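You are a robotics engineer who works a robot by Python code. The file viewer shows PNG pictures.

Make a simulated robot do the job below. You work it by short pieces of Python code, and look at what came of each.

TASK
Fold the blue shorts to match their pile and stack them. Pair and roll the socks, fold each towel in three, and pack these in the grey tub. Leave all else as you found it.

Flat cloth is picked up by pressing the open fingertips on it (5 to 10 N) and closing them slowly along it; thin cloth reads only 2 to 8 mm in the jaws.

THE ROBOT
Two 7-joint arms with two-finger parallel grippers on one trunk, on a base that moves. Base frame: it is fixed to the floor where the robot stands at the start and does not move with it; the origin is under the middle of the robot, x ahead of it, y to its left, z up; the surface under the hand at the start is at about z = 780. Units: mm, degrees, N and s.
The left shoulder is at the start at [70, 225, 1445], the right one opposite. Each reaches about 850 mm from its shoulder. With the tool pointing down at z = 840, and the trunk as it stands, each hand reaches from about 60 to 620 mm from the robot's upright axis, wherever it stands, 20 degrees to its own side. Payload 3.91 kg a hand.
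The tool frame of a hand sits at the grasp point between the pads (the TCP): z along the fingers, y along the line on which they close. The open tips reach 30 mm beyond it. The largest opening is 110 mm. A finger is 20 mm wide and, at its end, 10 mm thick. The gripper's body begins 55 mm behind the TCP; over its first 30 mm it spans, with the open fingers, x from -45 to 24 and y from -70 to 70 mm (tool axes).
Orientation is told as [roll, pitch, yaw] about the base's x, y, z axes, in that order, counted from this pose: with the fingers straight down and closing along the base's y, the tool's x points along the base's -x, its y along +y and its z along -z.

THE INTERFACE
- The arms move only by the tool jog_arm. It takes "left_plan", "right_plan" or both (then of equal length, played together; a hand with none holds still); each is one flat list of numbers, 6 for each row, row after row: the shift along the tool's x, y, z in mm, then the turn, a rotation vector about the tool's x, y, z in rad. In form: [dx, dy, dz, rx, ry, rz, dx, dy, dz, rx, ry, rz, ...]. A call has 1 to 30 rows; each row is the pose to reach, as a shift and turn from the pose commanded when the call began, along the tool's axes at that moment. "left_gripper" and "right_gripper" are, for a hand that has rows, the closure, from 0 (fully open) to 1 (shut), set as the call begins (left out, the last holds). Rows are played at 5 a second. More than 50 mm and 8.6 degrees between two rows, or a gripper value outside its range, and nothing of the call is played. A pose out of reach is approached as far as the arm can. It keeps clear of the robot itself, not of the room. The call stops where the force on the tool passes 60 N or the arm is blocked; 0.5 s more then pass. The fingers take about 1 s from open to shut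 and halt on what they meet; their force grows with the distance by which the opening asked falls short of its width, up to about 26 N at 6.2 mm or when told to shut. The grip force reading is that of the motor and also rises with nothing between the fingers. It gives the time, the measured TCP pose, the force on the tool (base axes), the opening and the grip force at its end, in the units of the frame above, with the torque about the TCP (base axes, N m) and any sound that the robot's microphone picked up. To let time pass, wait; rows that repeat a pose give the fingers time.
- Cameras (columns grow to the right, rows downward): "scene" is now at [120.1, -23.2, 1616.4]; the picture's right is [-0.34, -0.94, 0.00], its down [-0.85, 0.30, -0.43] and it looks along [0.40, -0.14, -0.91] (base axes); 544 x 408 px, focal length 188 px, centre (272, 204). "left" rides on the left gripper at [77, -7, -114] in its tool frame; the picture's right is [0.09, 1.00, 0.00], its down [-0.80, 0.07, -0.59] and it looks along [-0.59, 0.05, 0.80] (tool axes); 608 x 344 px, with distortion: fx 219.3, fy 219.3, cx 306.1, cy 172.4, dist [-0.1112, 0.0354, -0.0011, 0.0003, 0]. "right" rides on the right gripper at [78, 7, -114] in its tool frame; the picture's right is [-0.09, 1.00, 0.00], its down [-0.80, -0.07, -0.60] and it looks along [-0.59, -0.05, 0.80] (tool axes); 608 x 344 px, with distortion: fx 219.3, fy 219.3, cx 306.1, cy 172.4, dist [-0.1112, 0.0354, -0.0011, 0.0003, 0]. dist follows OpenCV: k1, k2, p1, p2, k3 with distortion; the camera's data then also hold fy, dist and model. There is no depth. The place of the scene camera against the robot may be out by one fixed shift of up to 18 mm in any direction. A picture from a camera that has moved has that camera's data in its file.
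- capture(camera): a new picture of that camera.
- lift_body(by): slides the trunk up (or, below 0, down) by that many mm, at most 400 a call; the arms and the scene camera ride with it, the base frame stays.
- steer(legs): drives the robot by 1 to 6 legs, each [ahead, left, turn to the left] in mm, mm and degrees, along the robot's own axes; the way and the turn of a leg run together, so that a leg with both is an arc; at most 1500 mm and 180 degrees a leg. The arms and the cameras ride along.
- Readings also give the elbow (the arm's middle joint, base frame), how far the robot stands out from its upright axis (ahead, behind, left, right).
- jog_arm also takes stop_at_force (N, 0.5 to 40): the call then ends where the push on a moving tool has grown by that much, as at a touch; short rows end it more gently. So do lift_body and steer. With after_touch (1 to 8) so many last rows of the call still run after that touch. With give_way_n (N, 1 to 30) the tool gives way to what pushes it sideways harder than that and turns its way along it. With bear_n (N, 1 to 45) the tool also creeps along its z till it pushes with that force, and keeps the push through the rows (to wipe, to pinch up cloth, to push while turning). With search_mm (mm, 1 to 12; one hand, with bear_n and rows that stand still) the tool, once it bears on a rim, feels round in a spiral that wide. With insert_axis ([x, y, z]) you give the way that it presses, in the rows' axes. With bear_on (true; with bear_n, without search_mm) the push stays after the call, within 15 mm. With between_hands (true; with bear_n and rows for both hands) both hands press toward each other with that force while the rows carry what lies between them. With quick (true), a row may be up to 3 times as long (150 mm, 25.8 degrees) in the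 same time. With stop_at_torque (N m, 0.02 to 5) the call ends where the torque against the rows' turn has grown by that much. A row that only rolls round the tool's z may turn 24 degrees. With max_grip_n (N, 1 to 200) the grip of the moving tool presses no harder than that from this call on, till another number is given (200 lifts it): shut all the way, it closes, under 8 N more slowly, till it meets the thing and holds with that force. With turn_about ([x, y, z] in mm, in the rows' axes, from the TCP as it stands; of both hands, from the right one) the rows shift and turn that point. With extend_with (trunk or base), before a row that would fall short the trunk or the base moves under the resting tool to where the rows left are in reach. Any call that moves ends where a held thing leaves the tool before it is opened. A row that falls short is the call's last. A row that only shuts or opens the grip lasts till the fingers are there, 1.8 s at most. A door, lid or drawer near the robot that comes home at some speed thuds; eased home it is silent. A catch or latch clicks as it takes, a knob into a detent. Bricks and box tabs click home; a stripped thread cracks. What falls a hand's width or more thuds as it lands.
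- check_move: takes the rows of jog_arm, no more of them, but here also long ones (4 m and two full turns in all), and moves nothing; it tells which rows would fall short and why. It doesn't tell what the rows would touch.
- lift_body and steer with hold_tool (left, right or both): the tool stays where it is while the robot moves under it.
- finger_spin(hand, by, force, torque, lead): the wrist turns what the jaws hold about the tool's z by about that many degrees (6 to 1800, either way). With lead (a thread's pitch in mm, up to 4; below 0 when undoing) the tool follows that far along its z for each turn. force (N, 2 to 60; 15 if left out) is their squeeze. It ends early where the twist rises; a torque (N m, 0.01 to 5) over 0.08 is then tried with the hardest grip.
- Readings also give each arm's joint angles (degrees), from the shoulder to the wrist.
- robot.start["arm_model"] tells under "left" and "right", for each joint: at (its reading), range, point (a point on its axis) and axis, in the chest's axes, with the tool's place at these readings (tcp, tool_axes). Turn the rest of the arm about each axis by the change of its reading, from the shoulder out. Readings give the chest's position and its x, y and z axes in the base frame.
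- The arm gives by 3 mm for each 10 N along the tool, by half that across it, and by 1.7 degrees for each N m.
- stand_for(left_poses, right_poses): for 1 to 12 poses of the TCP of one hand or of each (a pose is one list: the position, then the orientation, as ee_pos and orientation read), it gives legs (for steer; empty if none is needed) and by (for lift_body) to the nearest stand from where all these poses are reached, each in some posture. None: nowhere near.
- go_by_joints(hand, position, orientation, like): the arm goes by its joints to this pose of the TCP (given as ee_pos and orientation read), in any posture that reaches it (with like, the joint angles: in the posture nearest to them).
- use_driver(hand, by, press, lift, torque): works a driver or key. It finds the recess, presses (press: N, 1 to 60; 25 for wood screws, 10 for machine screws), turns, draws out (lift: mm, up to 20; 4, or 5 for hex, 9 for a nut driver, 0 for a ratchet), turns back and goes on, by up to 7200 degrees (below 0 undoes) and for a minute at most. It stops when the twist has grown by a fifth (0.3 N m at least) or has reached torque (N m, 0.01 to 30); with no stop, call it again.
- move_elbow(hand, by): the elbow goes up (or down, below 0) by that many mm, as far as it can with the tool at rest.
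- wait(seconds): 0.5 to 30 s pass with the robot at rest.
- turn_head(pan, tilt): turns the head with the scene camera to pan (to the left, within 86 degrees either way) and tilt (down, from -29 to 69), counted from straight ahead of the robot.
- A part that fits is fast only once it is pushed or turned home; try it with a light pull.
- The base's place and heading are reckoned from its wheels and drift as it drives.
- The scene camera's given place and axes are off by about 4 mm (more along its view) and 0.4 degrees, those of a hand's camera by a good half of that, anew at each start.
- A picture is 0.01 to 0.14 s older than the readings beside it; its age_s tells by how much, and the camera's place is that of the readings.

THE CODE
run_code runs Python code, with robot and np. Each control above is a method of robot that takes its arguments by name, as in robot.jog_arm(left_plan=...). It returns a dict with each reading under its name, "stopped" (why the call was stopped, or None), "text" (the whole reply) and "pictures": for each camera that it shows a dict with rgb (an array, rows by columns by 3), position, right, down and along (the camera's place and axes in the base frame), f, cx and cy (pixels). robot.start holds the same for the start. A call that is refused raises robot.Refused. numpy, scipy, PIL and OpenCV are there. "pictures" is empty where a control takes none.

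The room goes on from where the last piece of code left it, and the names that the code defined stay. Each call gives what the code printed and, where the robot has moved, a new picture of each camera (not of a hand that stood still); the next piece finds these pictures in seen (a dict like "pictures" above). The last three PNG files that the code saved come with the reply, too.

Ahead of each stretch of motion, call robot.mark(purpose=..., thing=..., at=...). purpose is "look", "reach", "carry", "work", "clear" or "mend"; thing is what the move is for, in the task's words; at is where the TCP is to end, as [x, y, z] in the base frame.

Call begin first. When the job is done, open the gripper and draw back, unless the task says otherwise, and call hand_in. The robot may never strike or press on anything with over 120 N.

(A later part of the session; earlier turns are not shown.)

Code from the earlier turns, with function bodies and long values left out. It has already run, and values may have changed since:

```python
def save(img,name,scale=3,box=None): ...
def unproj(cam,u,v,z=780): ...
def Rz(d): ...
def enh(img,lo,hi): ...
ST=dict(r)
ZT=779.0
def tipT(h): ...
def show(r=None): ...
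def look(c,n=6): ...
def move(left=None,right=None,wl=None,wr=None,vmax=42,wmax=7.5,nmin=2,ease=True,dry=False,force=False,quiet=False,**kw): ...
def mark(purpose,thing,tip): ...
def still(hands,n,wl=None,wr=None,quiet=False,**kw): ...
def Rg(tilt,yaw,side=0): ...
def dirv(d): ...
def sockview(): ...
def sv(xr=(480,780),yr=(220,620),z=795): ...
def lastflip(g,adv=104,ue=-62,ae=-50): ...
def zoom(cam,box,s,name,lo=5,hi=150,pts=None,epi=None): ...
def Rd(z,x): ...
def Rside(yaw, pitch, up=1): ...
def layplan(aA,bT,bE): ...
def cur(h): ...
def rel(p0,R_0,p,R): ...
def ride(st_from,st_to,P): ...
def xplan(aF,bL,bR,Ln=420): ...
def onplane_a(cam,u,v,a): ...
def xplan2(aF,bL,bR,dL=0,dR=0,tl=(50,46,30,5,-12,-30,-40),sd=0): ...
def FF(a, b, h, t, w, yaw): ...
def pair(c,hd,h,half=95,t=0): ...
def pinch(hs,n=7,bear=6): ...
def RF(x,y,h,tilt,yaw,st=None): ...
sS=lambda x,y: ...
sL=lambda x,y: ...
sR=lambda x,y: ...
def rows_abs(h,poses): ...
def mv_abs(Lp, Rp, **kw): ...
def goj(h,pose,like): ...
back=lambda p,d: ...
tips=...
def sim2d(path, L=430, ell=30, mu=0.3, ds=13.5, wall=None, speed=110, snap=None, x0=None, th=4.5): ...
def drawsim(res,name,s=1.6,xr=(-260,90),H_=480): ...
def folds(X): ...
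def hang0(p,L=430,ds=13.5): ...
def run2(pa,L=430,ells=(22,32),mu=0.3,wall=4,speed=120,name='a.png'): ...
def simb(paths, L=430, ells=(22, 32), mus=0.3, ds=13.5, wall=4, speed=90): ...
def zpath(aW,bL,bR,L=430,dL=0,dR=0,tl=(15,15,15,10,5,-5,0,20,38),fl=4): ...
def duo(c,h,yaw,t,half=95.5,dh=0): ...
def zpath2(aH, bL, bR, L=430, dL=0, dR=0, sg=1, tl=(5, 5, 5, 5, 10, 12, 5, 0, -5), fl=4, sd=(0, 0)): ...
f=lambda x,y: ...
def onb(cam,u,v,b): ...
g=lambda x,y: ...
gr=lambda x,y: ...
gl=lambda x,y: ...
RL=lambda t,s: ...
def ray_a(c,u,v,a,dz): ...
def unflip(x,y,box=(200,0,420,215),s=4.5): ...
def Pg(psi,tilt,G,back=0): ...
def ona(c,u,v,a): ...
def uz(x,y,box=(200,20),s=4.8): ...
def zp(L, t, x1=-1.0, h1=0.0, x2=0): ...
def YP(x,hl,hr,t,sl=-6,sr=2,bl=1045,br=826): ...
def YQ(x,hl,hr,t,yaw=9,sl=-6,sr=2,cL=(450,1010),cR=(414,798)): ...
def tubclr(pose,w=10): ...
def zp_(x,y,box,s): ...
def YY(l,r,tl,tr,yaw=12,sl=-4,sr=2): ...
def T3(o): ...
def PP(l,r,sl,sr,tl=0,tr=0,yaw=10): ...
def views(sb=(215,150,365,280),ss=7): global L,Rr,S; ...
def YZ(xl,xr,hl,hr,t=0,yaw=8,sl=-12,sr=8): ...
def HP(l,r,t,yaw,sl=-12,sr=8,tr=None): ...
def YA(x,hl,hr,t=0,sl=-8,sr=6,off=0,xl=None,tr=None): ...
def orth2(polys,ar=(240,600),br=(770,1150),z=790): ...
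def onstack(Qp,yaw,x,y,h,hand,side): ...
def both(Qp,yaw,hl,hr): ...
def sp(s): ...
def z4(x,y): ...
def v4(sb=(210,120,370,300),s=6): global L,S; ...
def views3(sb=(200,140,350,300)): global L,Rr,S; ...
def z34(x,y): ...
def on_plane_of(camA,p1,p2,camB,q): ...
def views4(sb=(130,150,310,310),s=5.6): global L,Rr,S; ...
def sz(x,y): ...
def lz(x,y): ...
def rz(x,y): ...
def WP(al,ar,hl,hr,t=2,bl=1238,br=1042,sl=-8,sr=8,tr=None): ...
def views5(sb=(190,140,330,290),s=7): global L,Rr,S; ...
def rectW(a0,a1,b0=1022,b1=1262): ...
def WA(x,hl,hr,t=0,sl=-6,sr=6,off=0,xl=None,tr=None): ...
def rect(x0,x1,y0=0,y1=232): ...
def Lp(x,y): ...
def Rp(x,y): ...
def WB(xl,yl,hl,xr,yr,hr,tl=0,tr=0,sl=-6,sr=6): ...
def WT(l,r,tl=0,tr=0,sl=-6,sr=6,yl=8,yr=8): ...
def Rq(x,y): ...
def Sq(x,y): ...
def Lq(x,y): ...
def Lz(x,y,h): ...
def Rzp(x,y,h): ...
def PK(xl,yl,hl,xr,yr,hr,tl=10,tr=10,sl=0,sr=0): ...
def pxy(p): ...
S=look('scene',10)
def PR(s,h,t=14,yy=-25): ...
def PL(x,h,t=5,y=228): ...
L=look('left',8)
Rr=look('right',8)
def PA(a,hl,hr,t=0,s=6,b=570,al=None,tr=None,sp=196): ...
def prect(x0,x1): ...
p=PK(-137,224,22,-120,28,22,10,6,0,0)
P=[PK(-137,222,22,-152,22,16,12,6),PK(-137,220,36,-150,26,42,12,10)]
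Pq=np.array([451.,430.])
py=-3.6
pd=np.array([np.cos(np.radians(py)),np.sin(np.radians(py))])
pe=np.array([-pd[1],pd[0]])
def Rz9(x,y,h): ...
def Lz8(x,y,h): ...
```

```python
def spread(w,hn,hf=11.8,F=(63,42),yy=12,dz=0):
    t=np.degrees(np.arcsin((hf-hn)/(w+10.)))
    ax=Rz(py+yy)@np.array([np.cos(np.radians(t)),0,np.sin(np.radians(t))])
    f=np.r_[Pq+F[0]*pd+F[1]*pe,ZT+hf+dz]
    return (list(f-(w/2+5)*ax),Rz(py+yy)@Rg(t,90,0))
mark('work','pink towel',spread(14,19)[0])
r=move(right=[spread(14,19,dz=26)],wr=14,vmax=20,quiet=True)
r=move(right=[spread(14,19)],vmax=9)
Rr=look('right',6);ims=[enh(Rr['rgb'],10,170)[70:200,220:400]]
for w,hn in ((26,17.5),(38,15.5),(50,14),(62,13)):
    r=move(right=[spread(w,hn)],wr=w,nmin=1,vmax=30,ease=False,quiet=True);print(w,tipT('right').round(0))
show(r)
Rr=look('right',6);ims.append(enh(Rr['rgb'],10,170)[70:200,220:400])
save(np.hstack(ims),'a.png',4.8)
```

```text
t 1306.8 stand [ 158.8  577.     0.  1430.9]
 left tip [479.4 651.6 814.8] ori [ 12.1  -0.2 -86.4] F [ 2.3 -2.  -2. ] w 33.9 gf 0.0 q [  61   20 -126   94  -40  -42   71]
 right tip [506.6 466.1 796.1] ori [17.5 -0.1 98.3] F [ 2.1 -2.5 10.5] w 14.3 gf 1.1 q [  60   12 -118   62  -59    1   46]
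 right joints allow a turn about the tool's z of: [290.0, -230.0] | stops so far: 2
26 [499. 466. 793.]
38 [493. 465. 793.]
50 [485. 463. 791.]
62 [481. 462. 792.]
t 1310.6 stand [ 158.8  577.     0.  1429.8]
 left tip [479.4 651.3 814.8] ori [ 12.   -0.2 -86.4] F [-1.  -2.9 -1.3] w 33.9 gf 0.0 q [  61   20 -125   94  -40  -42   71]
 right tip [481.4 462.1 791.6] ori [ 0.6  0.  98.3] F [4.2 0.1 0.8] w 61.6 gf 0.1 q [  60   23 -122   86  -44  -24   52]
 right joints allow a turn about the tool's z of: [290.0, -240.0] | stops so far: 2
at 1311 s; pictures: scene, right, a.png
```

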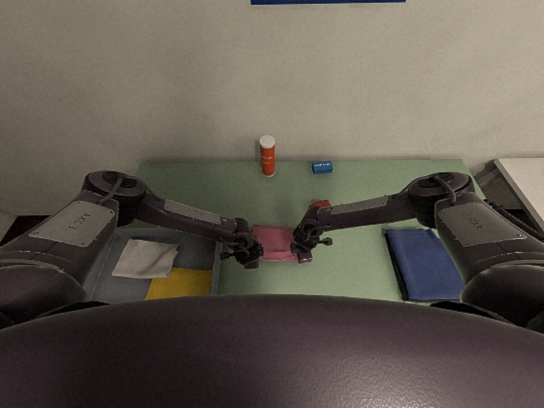

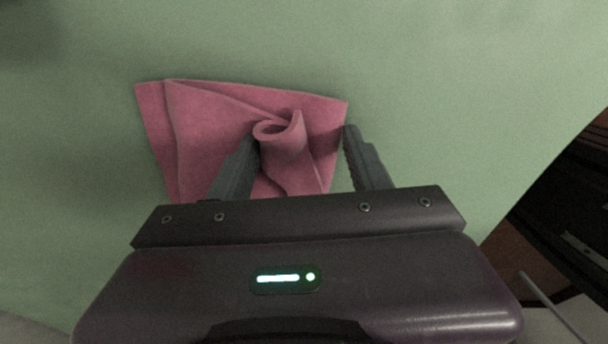

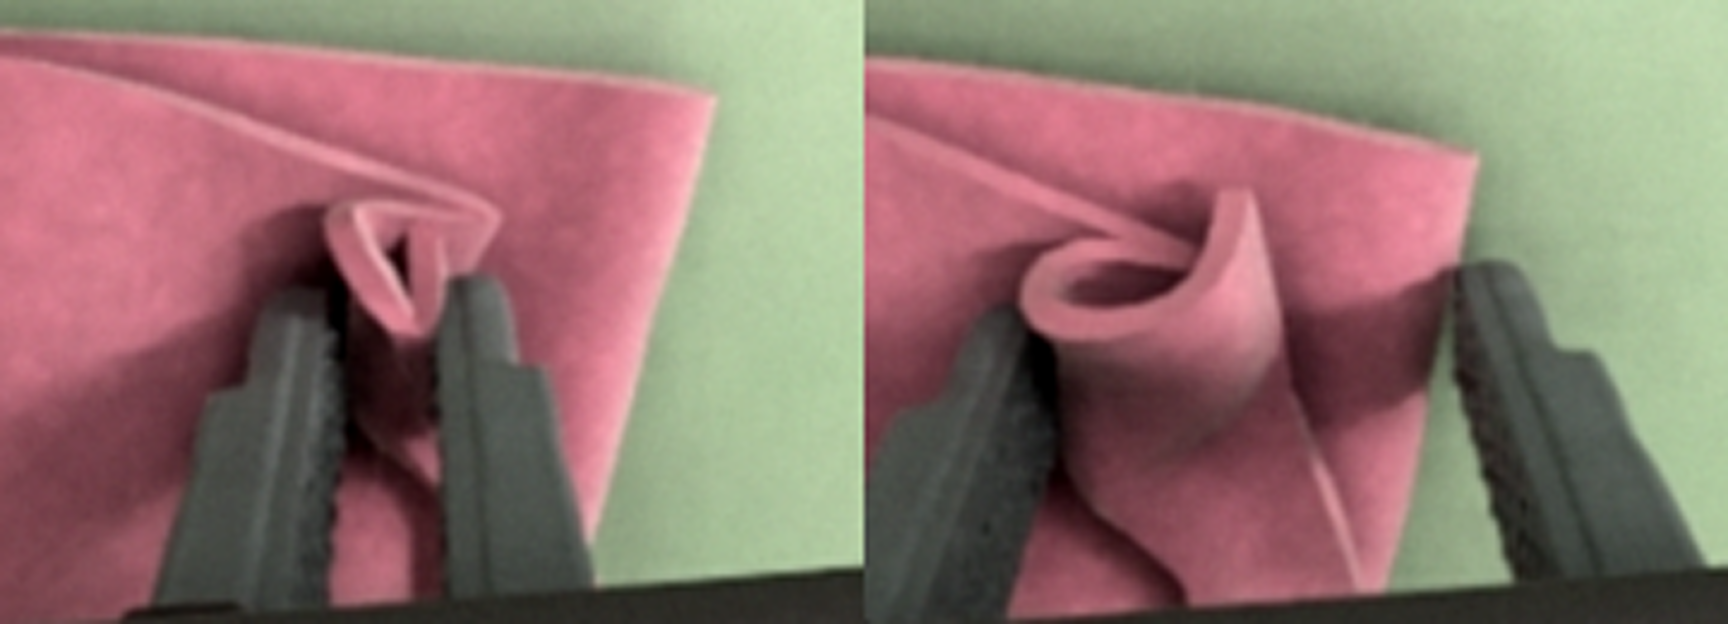

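```python
Rr=look('right',10);S=look('scene',10)
def Ru(u,v,h): return pxy(unproj(Rr,u,v,ZT+h))
for n,u,v,hs in (('tip',297,109,(8,12)),('archtop',273,139.5,(25,32,40)),('loop',252.5,130,(20,28)),('lowerbend',288,123,(12,16)),('foldR',347.5,102,(6,9)),('hem',305,150,(10,14)),('hem2',323,192,(10,14)),('farbend',165,79,(10,)),('L1',135,84,(3,))):
    print(n,[Ru(u,v,h) for h in hs])
print(pxy(tipT('right')))
zoom(Rr,(230,90,360,200),8,'a.png',10,170)
zoom(S,(245,218,325,270),13,'b.png',10,190)
```

```text
tip [array([33.5, 11.7]), array([33.5, 10.2])]
archtop [array([48.3, 28.8]), array([47.6, 25.1]), array([46.9, 20.8])]
loop [array([63.2, 25.5]), array([61.7, 21.5])]
lowerbend [array([39. , 21.3]), array([39. , 19.6])]
foldR [array([-2. ,  3.2]), array([-1.3,  2.3])]
hem [array([24.2, 43.6]), array([24.5, 41.3])]
hem2 [array([ 3. , 85.8]), array([ 3.8, 82.3])]
farbend [array([123.7,  -2.1])]
L1 [array([150.8,   4.9])]
[28.3 33.9]
at 1311 s; pictures: a.png, b.png
```

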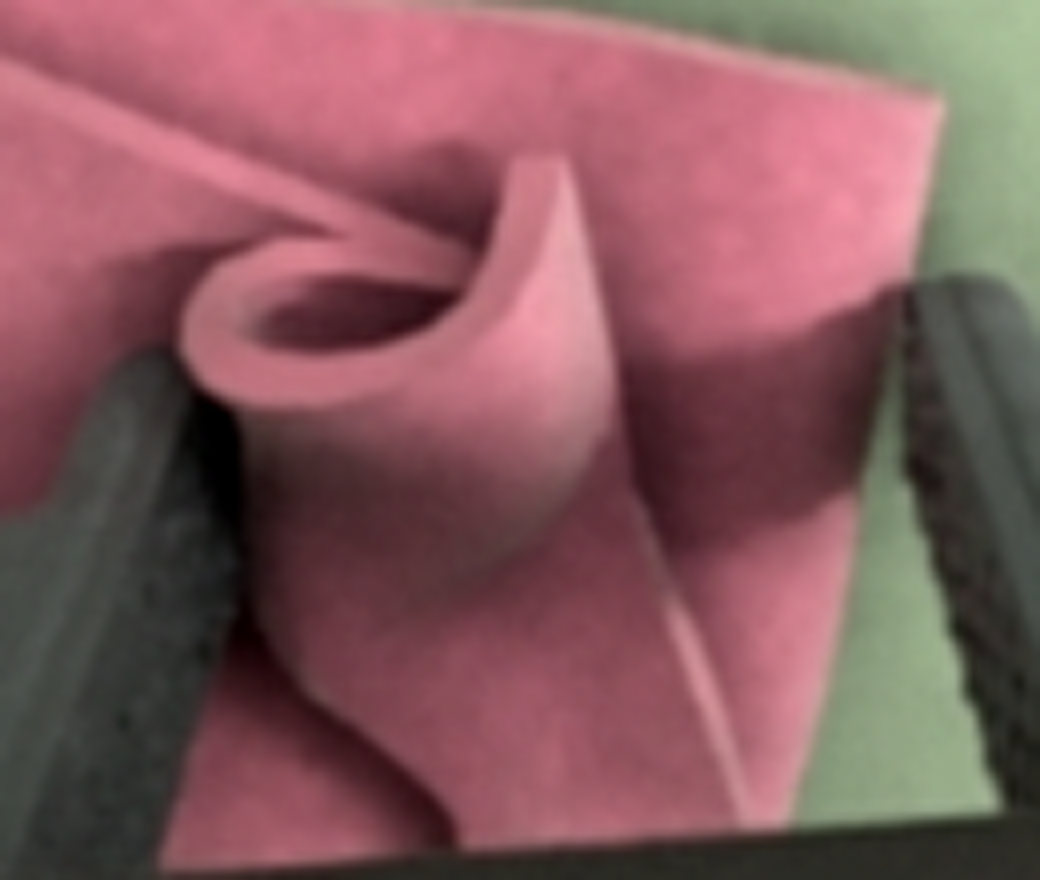

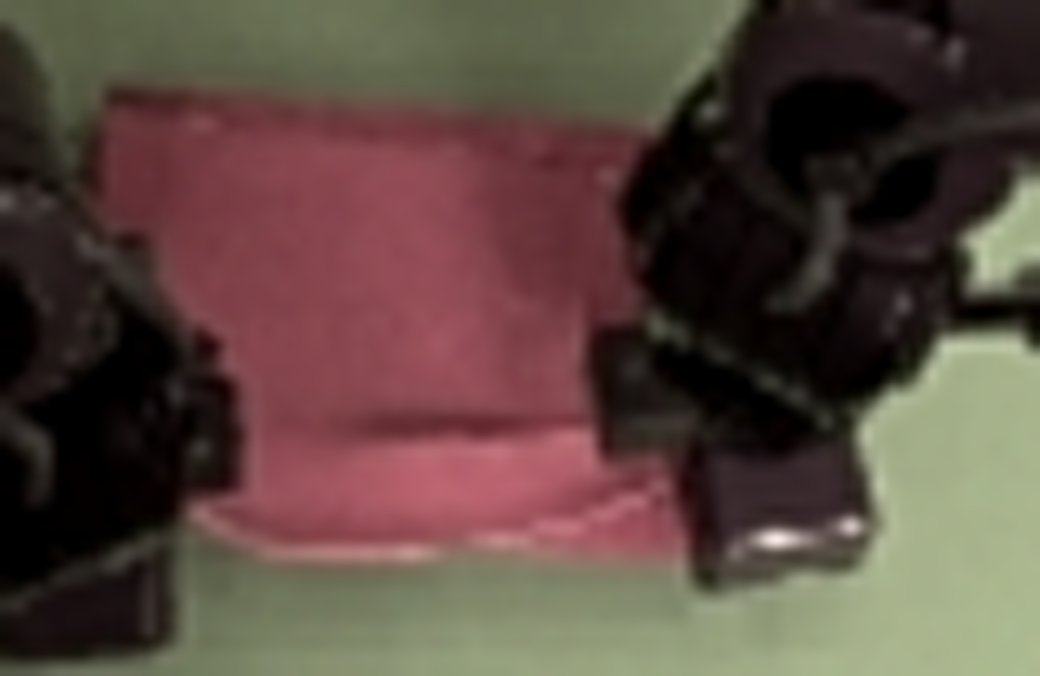

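```python
def spread2(w,hn,hf=12,C=(48,44),yy=20,dz=0):
    t=np.degrees(np.arcsin((hf-hn)/(w+10.)))
    return (list(np.r_[Pq+C[0]*pd+C[1]*pe,ZT+(hf+hn)/2+dz]),Rz(py+yy)@Rg(t,90,0))
p0=(list(tipT('right')+[4,0,30]),Rz(py+14)@Rg(-3,90,0))
r=move(right=[p0],vmax=20,quiet=True)
r=move(right=[spread2(22,18.5,dz=28)],wr=22,vmax=12,quiet=True)
Rr=look('right',6);ims=[enh(Rr['rgb'],10,170)[70:200,220:400]]
r=move(right=[spread2(22,18.5)],vmax=9)
Rr=look('right',6);ims.append(enh(Rr['rgb'],10,170)[70:200,220:400])
save(np.hstack(ims),'a.png',4.8)
```

```text
t 1313.8 stand [ 158.8  577.     0.  1430.3]
 left tip [479.4 651.7 814.8] ori [ 12.1  -0.2 -86.4] F [-0.8 -1.3 -2.4] w 33.9 gf 0.0 q [  61   20 -125   94  -40  -42   71]
 right tip [502.  471.  795.3] ori [ 11.8   0.2 106.2] F [ 2.1 -1.5  6. ] w 21.8 gf 0.0 q [  62   14 -121   71  -54   -7   44]
 right joints allow a turn about the tool's z of: [300.0, -230.0] | stops so far: 2
at 1314 s; pictures: scene, right, a.png
```

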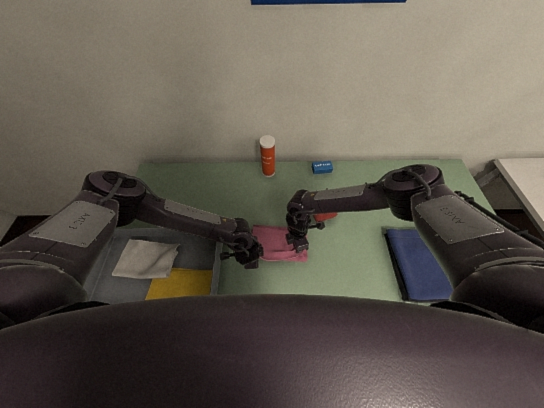

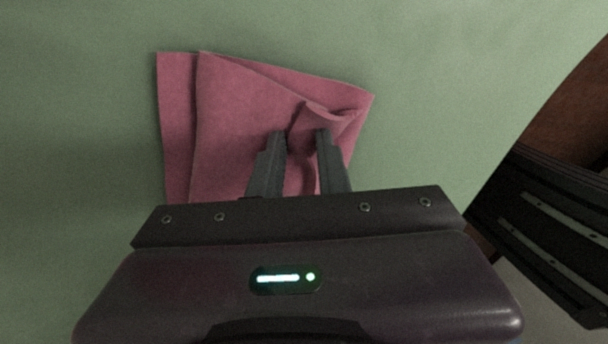

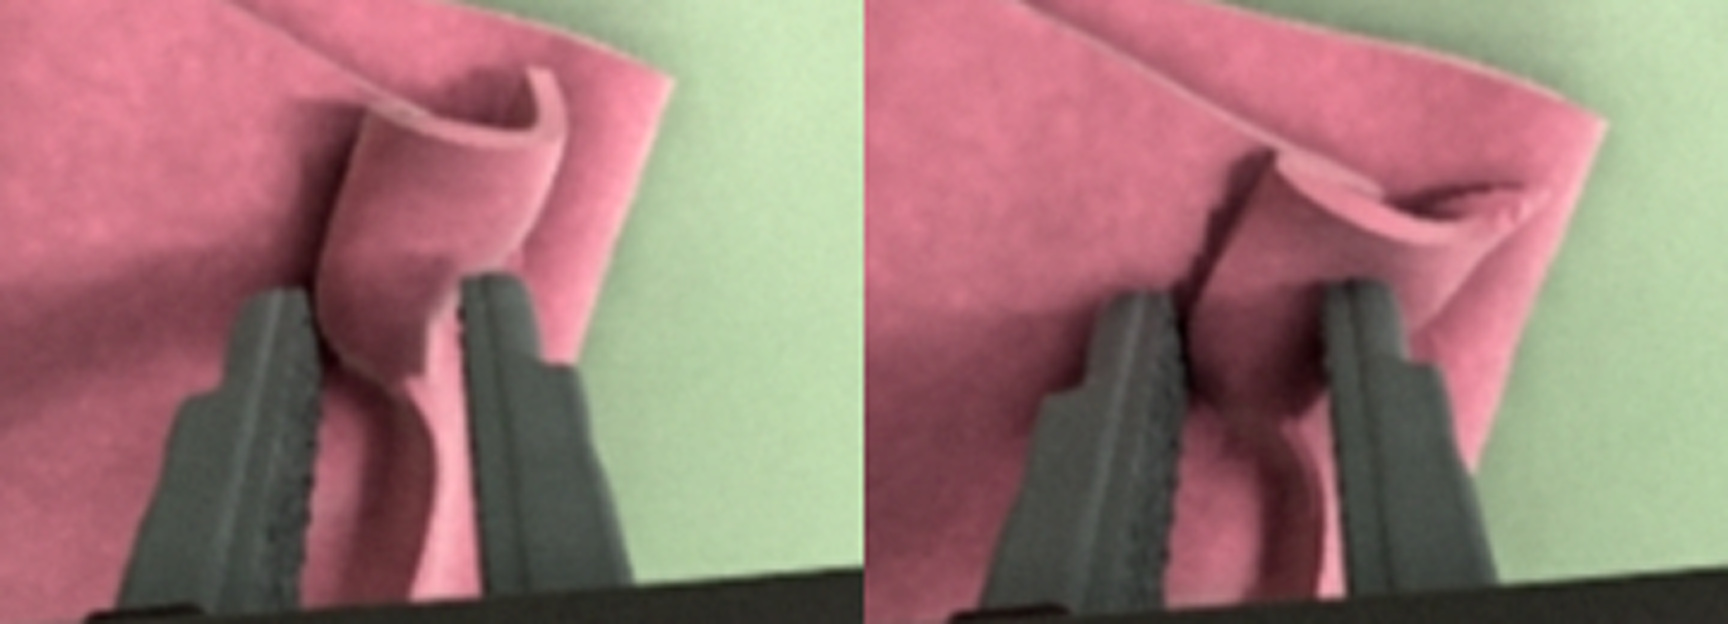

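```python
ims=[]
for w,hn,s in ((33,17,2),(44,14.5,5),(55,12.5,8),(64,12,10)):
    C=(48+s*0.94,44+s*0.34)
    r=move(right=[spread2(w,hn,hf=11.8,C=C)],wr=w,nmin=1,vmax=30,ease=False,quiet=True)
    Rr=look('right',4);ims.append(enh(Rr['rgb'],10,170)[70:200,210:400]);print(w,pxy(tipT('right')),ST['right']['F'] if 0 else '')
show(r)
save(np.vstack([np.hstack(ims[:2]),np.hstack(ims[2:])]),'a.png',4)
```

```text
33 [49.9 44.6] 
44 [51.5 45.6] 
55 [55.2 46.8] 
64 [58.3 47.7] 
t 1316.0 stand [ 158.8  577.     0.  1430.3]
 left tip [479.7 651.7 814.7] ori [ 12.   -0.2 -86.4] F [-0.2 -1.6 -3.5] w 33.9 gf 0.2 q [  61   20 -125   94  -40  -42   71]
 right tip [512.2 474.  791. ] ori [1.000e-01 3.000e-01 1.063e+02] F [ 0.4 -0.6 10.3] w 63.4 gf 0.0 q [  62   19 -123   80  -44  -20   44]
 right joints allow a turn about the tool's z of: [290.0, -230.0] | stops so far: 2
at 1316 s; pictures: scene, right, a.png
```

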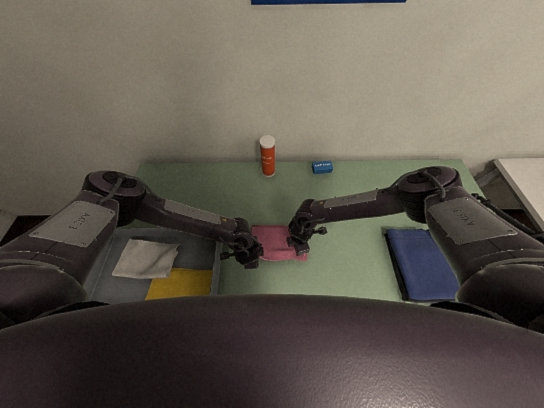

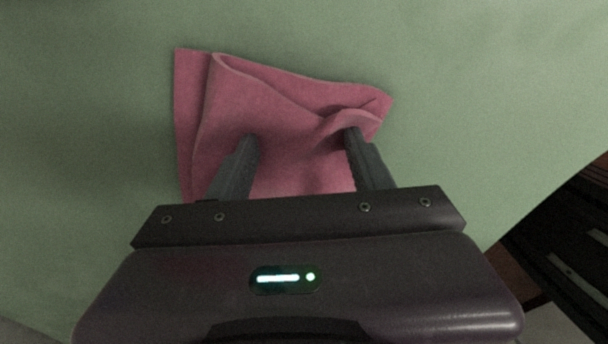

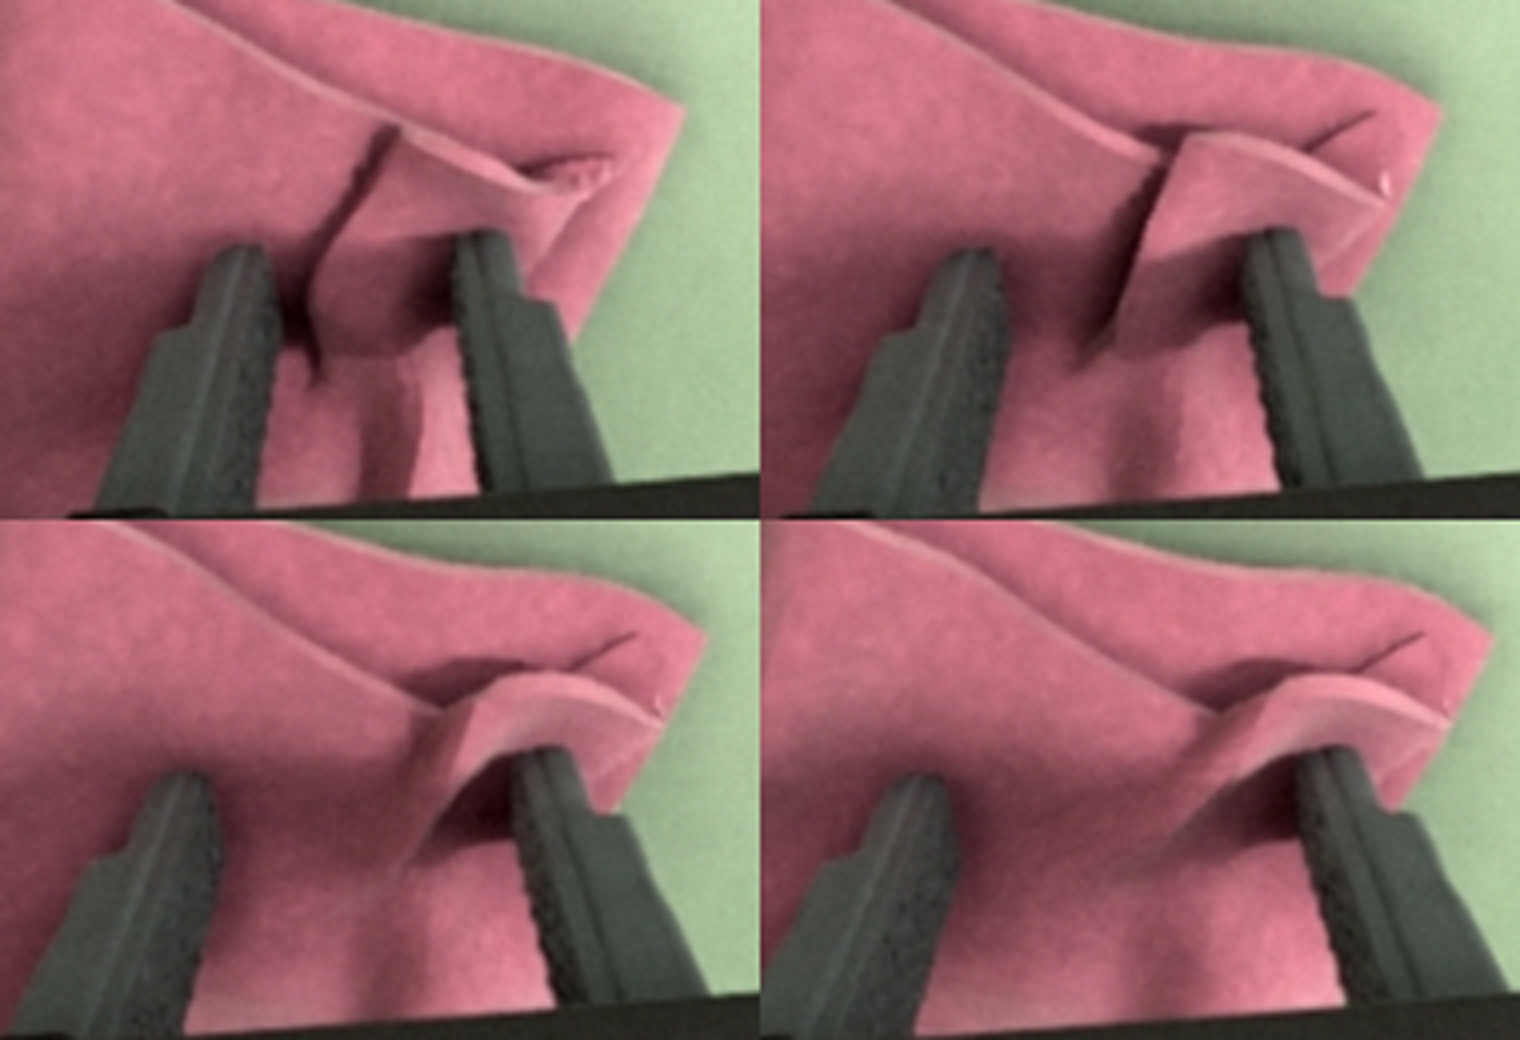

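```python
mark('reach','pink towel',PK(12,214,8,12,44,8)[1][0])
p0=(list(tipT('right')+[0,0,24]),Rz(py+17)@Rg(2,90,0))
r=move(right=[p0],vmax=16,quiet=True)
p=PK(12,212,38,12,46,36,12,12)
r=move(left=[p[0]],right=[p[1]],wl=36,wr=36,vmax=18)
L=look('left',8);Rr=look('right',8);S=look('scene',8)
q=PK(12,212,7.5,12,46,7.5,12,12)
zoom(L,(240,60,460,200),4.5,'a.png',5,130,pts=tips((np.array(q[0][0]),q[0][1]),36))
zoom(Rr,(140,50,360,200),4.5,'b.png',10,170,pts=tips((np.array(q[1][0]),q[1][1]),36))
orth2([prect(0,150)],ar=(400,660),br=(380,730),z=788)
```

```text
t 1318.2 stand [ 158.8  577.     0.  1429.7]
 left tip [476.2 640.9 816.6] ori [ 12.1  -0.2 -93.4] F [-0.2 -2.  -1.6] w 36.7 gf 0.0 q [  60   20 -125   94  -39  -42   64]
 right tip [466.  475.8 814.2] ori [-12.2   0.3  86.2] F [ 1.7  0.6 -1. ] w 36.1 gf 0.0 q [  57   26 -122   97  -39  -46   65]
 left joints allow a turn about the tool's z of: [250.0, -280.0] | right joints allow a turn about the tool's z of: [270.0, -260.0] | stops so far: 2
at 1318 s; pictures: scene, right, left, a.png, b.png, c.png
```

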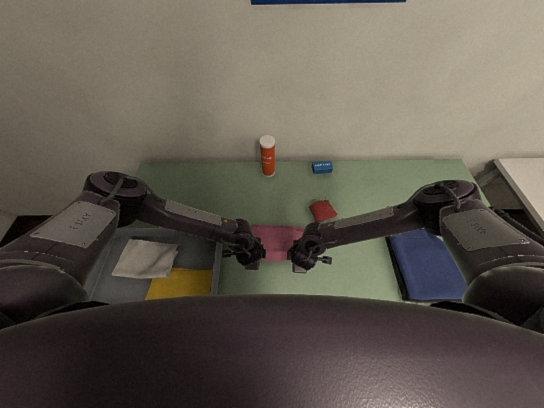

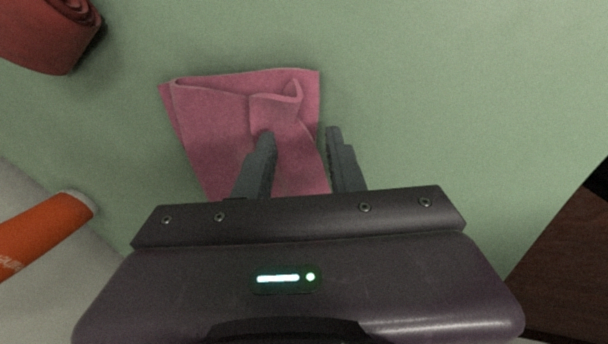

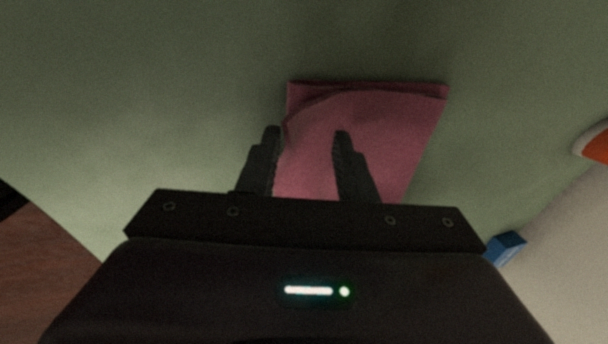

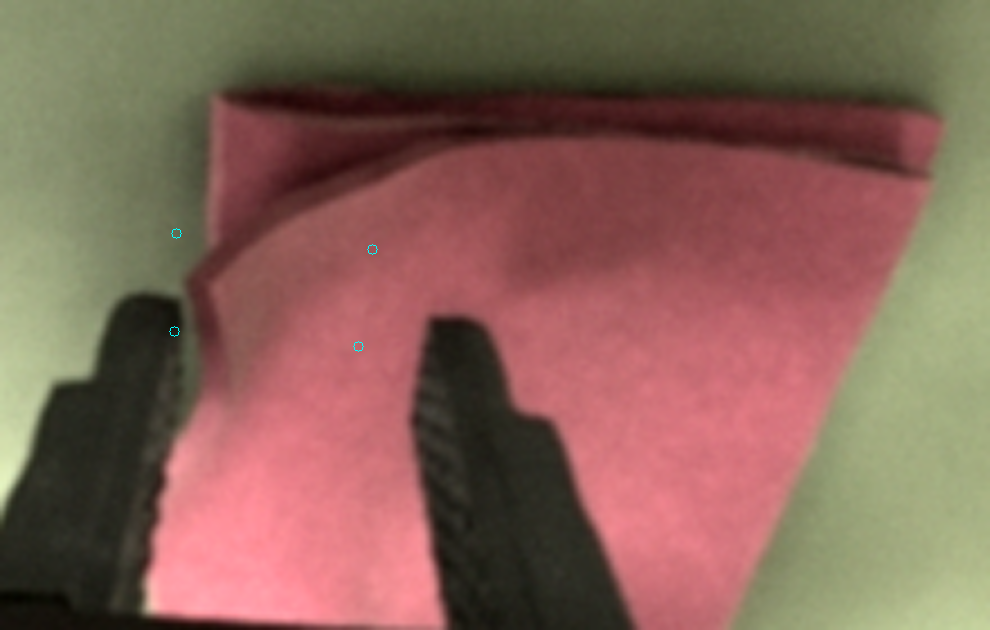

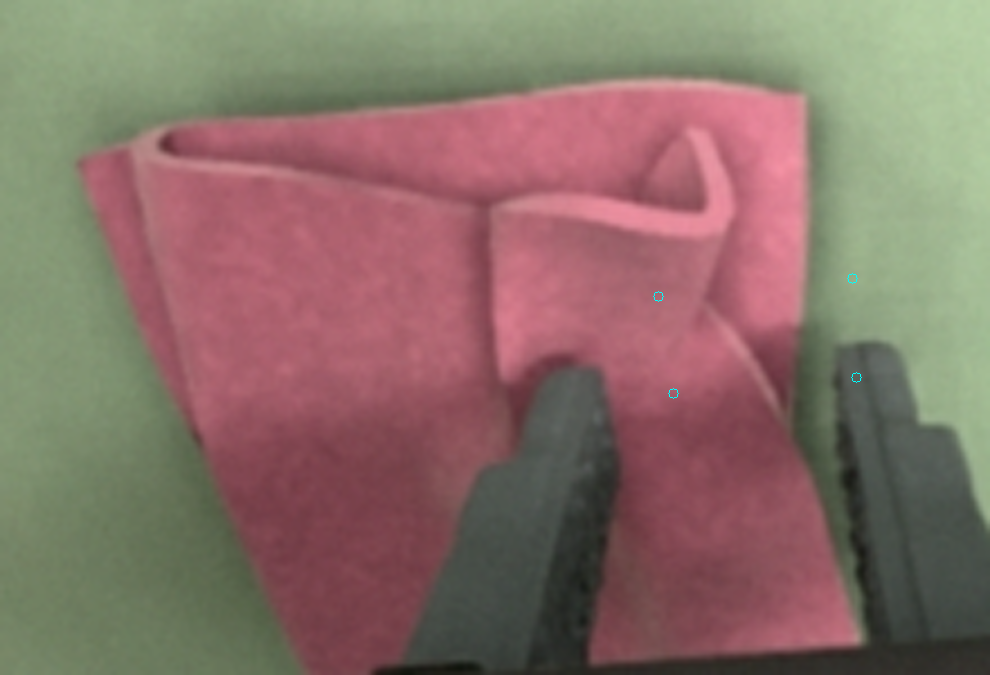

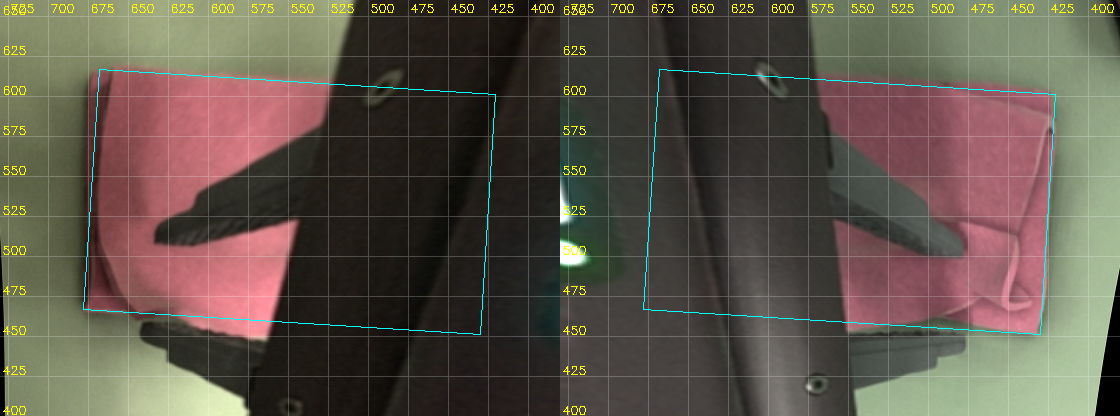

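```python
p0=PK(9,211,30,10,58,30,12,12);p=PK(10,211,7.5,11,58,7.5,12,12)
r=move(left=[p0[0],p[0]],right=[p0[1],p[1]],wl=38,wr=38,vmax=10)
r=still(['left','right'],7,wl=0,wr=0,bear_n=6,max_grip_n=14)
L=look('left',8);Rr=look('right',8)
save(np.hstack([enh(L['rgb'],5,130)[60:200,240:460],enh(Rr['rgb'],10,170)[60:200,150:370]]),'a.png',4)
```

```text
t 1319.5 stand [ 158.8  577.     0.  1429.9]
 left tip [474.  639.3 787.4] ori [ 12.1   0.4 -93.9] F [ 0.9 -1.2  1.2] w 37.0 gf 0.4 q [  57   17 -127   88  -35  -41   61]
 right tip [465.5 487.4 787.5] ori [-12.1  -0.3  86.8] F [ 2.5 -1.3  2.1] w 39.2 gf 0.0 q [  54   23 -123   91  -34  -44   62]
 left joints allow a turn about the tool's z of: [250.0, -270.0] | right joints allow a turn about the tool's z of: [270.0, -260.0] | stops so far: 2
t 1323.2 stand [ 158.8  577.     0.  1429.8]
 left tip [474.  639.5 787.6] ori [ 12.4   0.  -93.5] F [-1.3 -1.3  5.8] w 12.1 gf 12.0 q [  57   18 -126   88  -35  -41   60]
 right tip [466.9 487.6 788. ] ori [-12.4  -0.1  86.5] F [ 2.5 -0.   8.5] w 4.6 gf 14.0 q [  54   23 -123   90  -35  -44   62]
 left joints allow a turn about the tool's z of: [250.0, -270.0] | right joints allow a turn about the tool's z of: [270.0, -260.0] | stops so far: 2
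at 1323 s; pictures: scene, right, left, a.png
```

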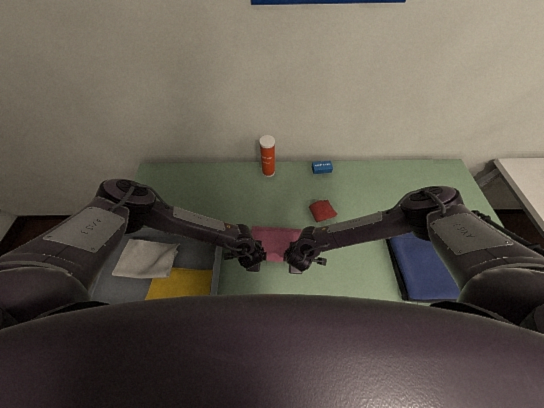

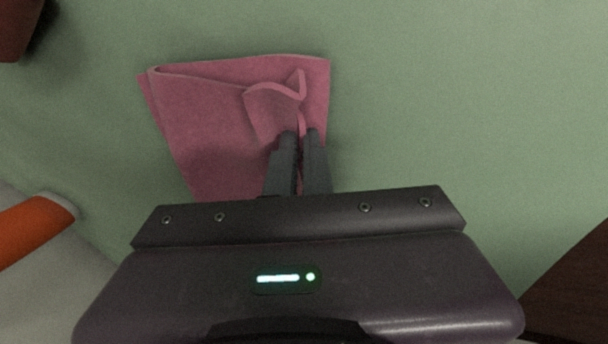

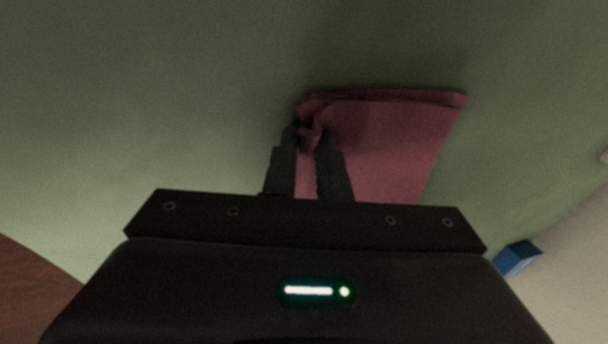

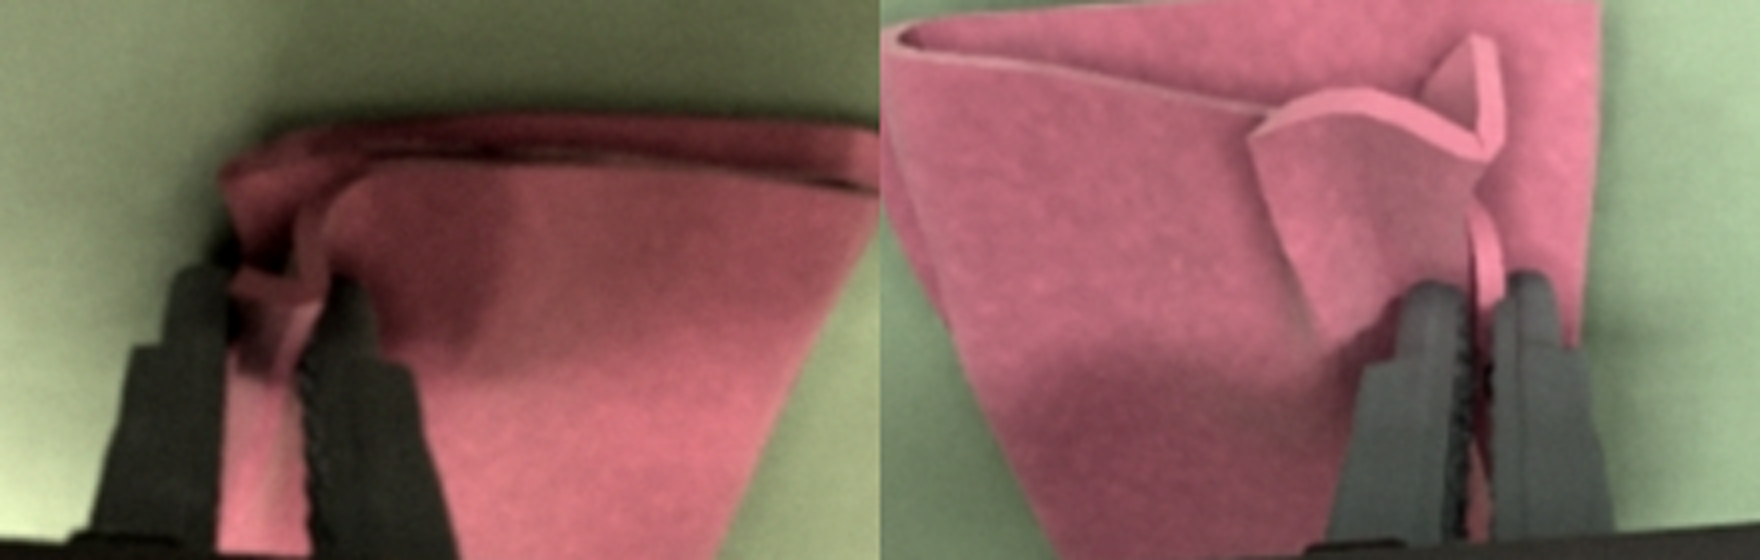

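```python
zoom(L,(270,80,370,170),10,'a.png',5,100)
zoom(Rr,(240,50,350,160),9,'b.png',10,170)
zoom(S,(245,218,325,275),13,'c.png',10,190)
```

```text
at 1323 s; pictures: a.png, b.png, c.png
```

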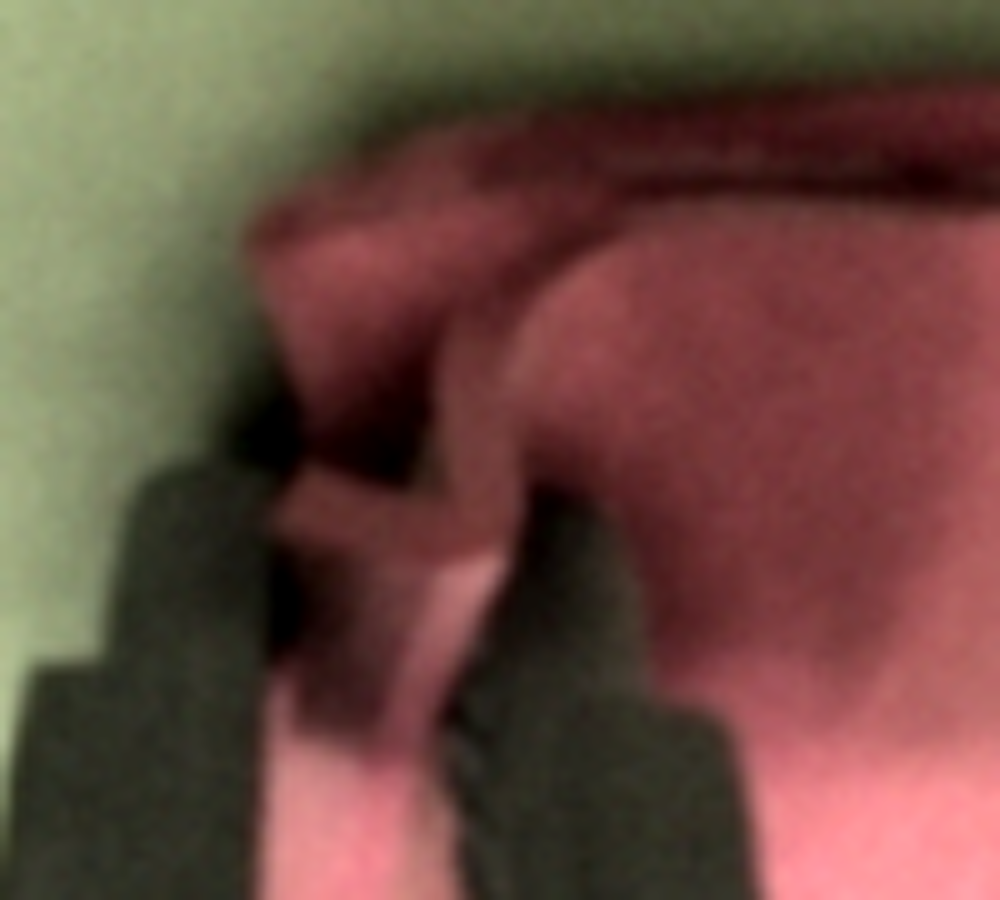

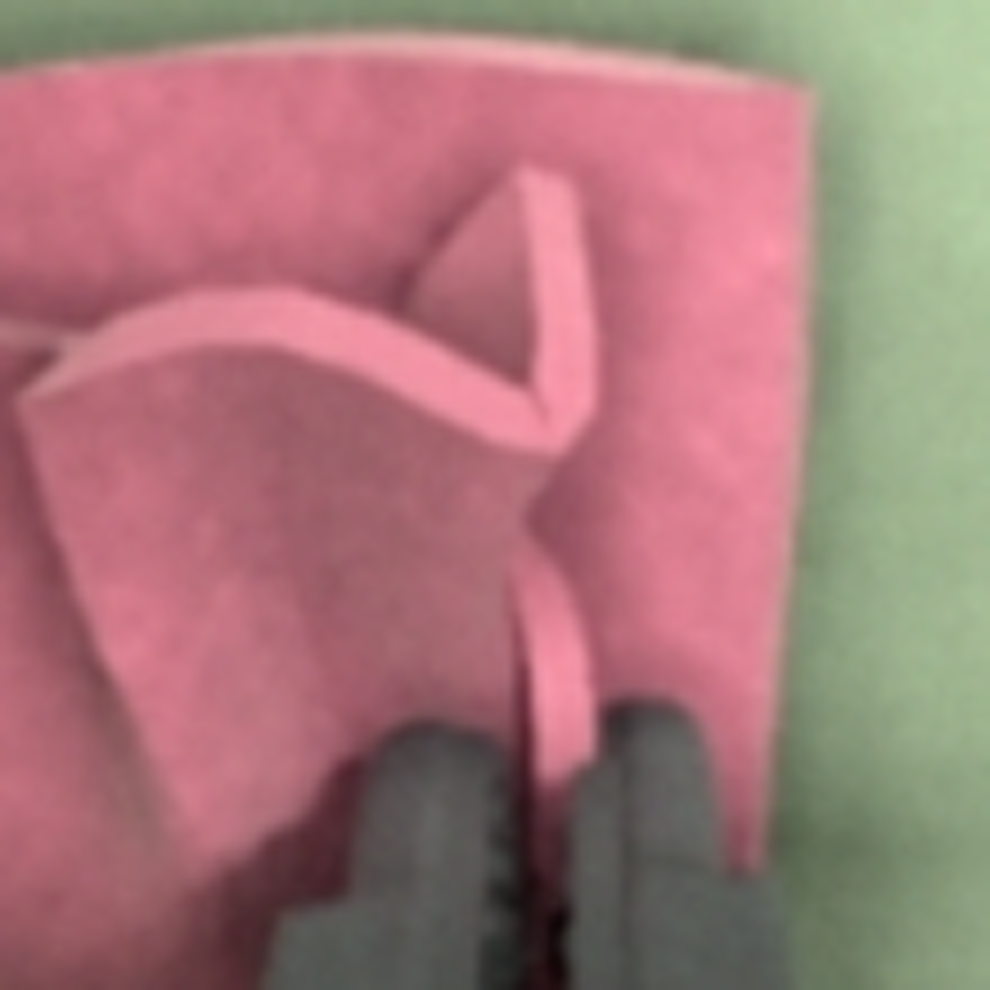

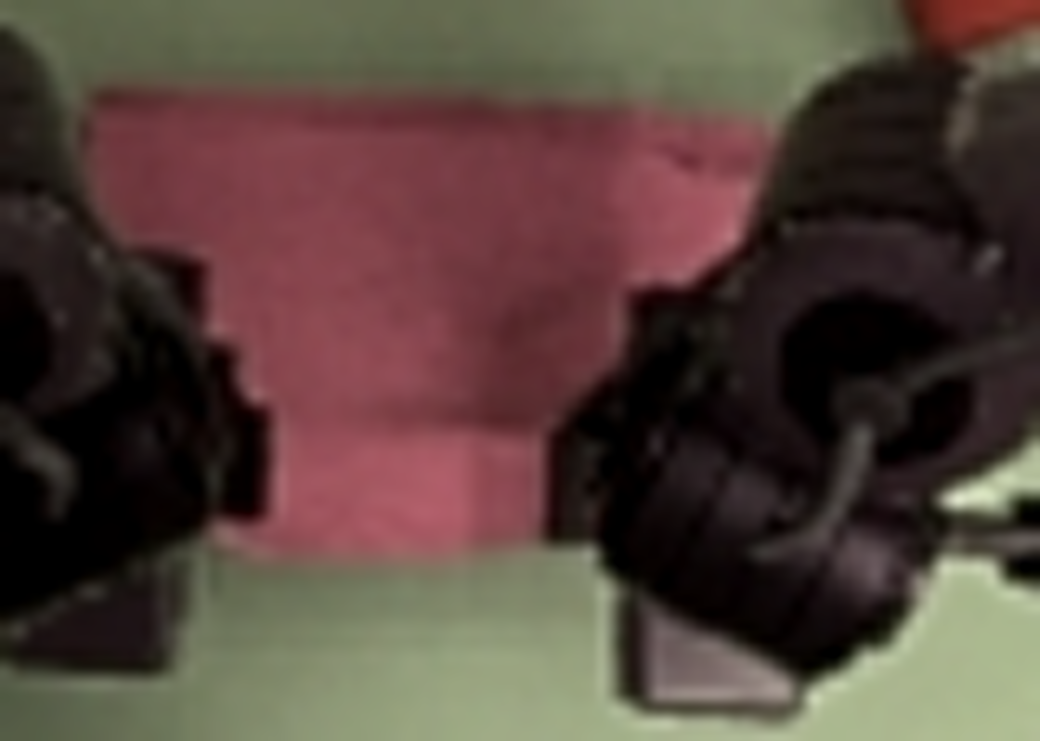

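```python
def scoop(w,t,xf=37,y=60,hf=11.5):
    ax=Rz(py)@np.array([np.cos(np.radians(t)),0,np.sin(np.radians(t))])
    f=np.r_[Pq+xf*pd+y*pe,ZT+hf]
    return (list(f-(w/2)*ax),Rz(py)@Rg(t,90,0))
mark('mend','pink towel',scoop(42,13)[0])
r=move(right=[(list(tipT('right')+[0,0,5]),Rz(py)@Rg(12,90,0))],wr=14,vmax=5,quiet=True)
r=move(right=[scoop(44,13,hf=24)],wr=44,vmax=6,quiet=True)
Rr=look('right',8)
q=scoop(44,13)
zoom(Rr,(220,50,380,180),6,'b.png',10,170,pts=tips((np.array(q[0]),q[1]),44));show(r)
```

```text
t 1325.3 stand [ 158.8  577.     0.  1429.8]
 left tip [474.1 639.3 787.8] ori [ 12.    0.  -93.5] F [-1.2 -0.   5.3] w 11.7 gf 11.5 q [  57   18 -126   88  -35  -41   60]
 right tip [470.  488.8 797.1] ori [-13.   -0.2  86.3] F [-0.1 -0.9 -2.6] w 43.8 gf 0.0 q [  55   23 -122   92  -36  -46   63]
 right joints allow a turn about the tool's z of: [270.0, -260.0] | stops so far: 2
at 1325 s; pictures: scene, right, b.png
```

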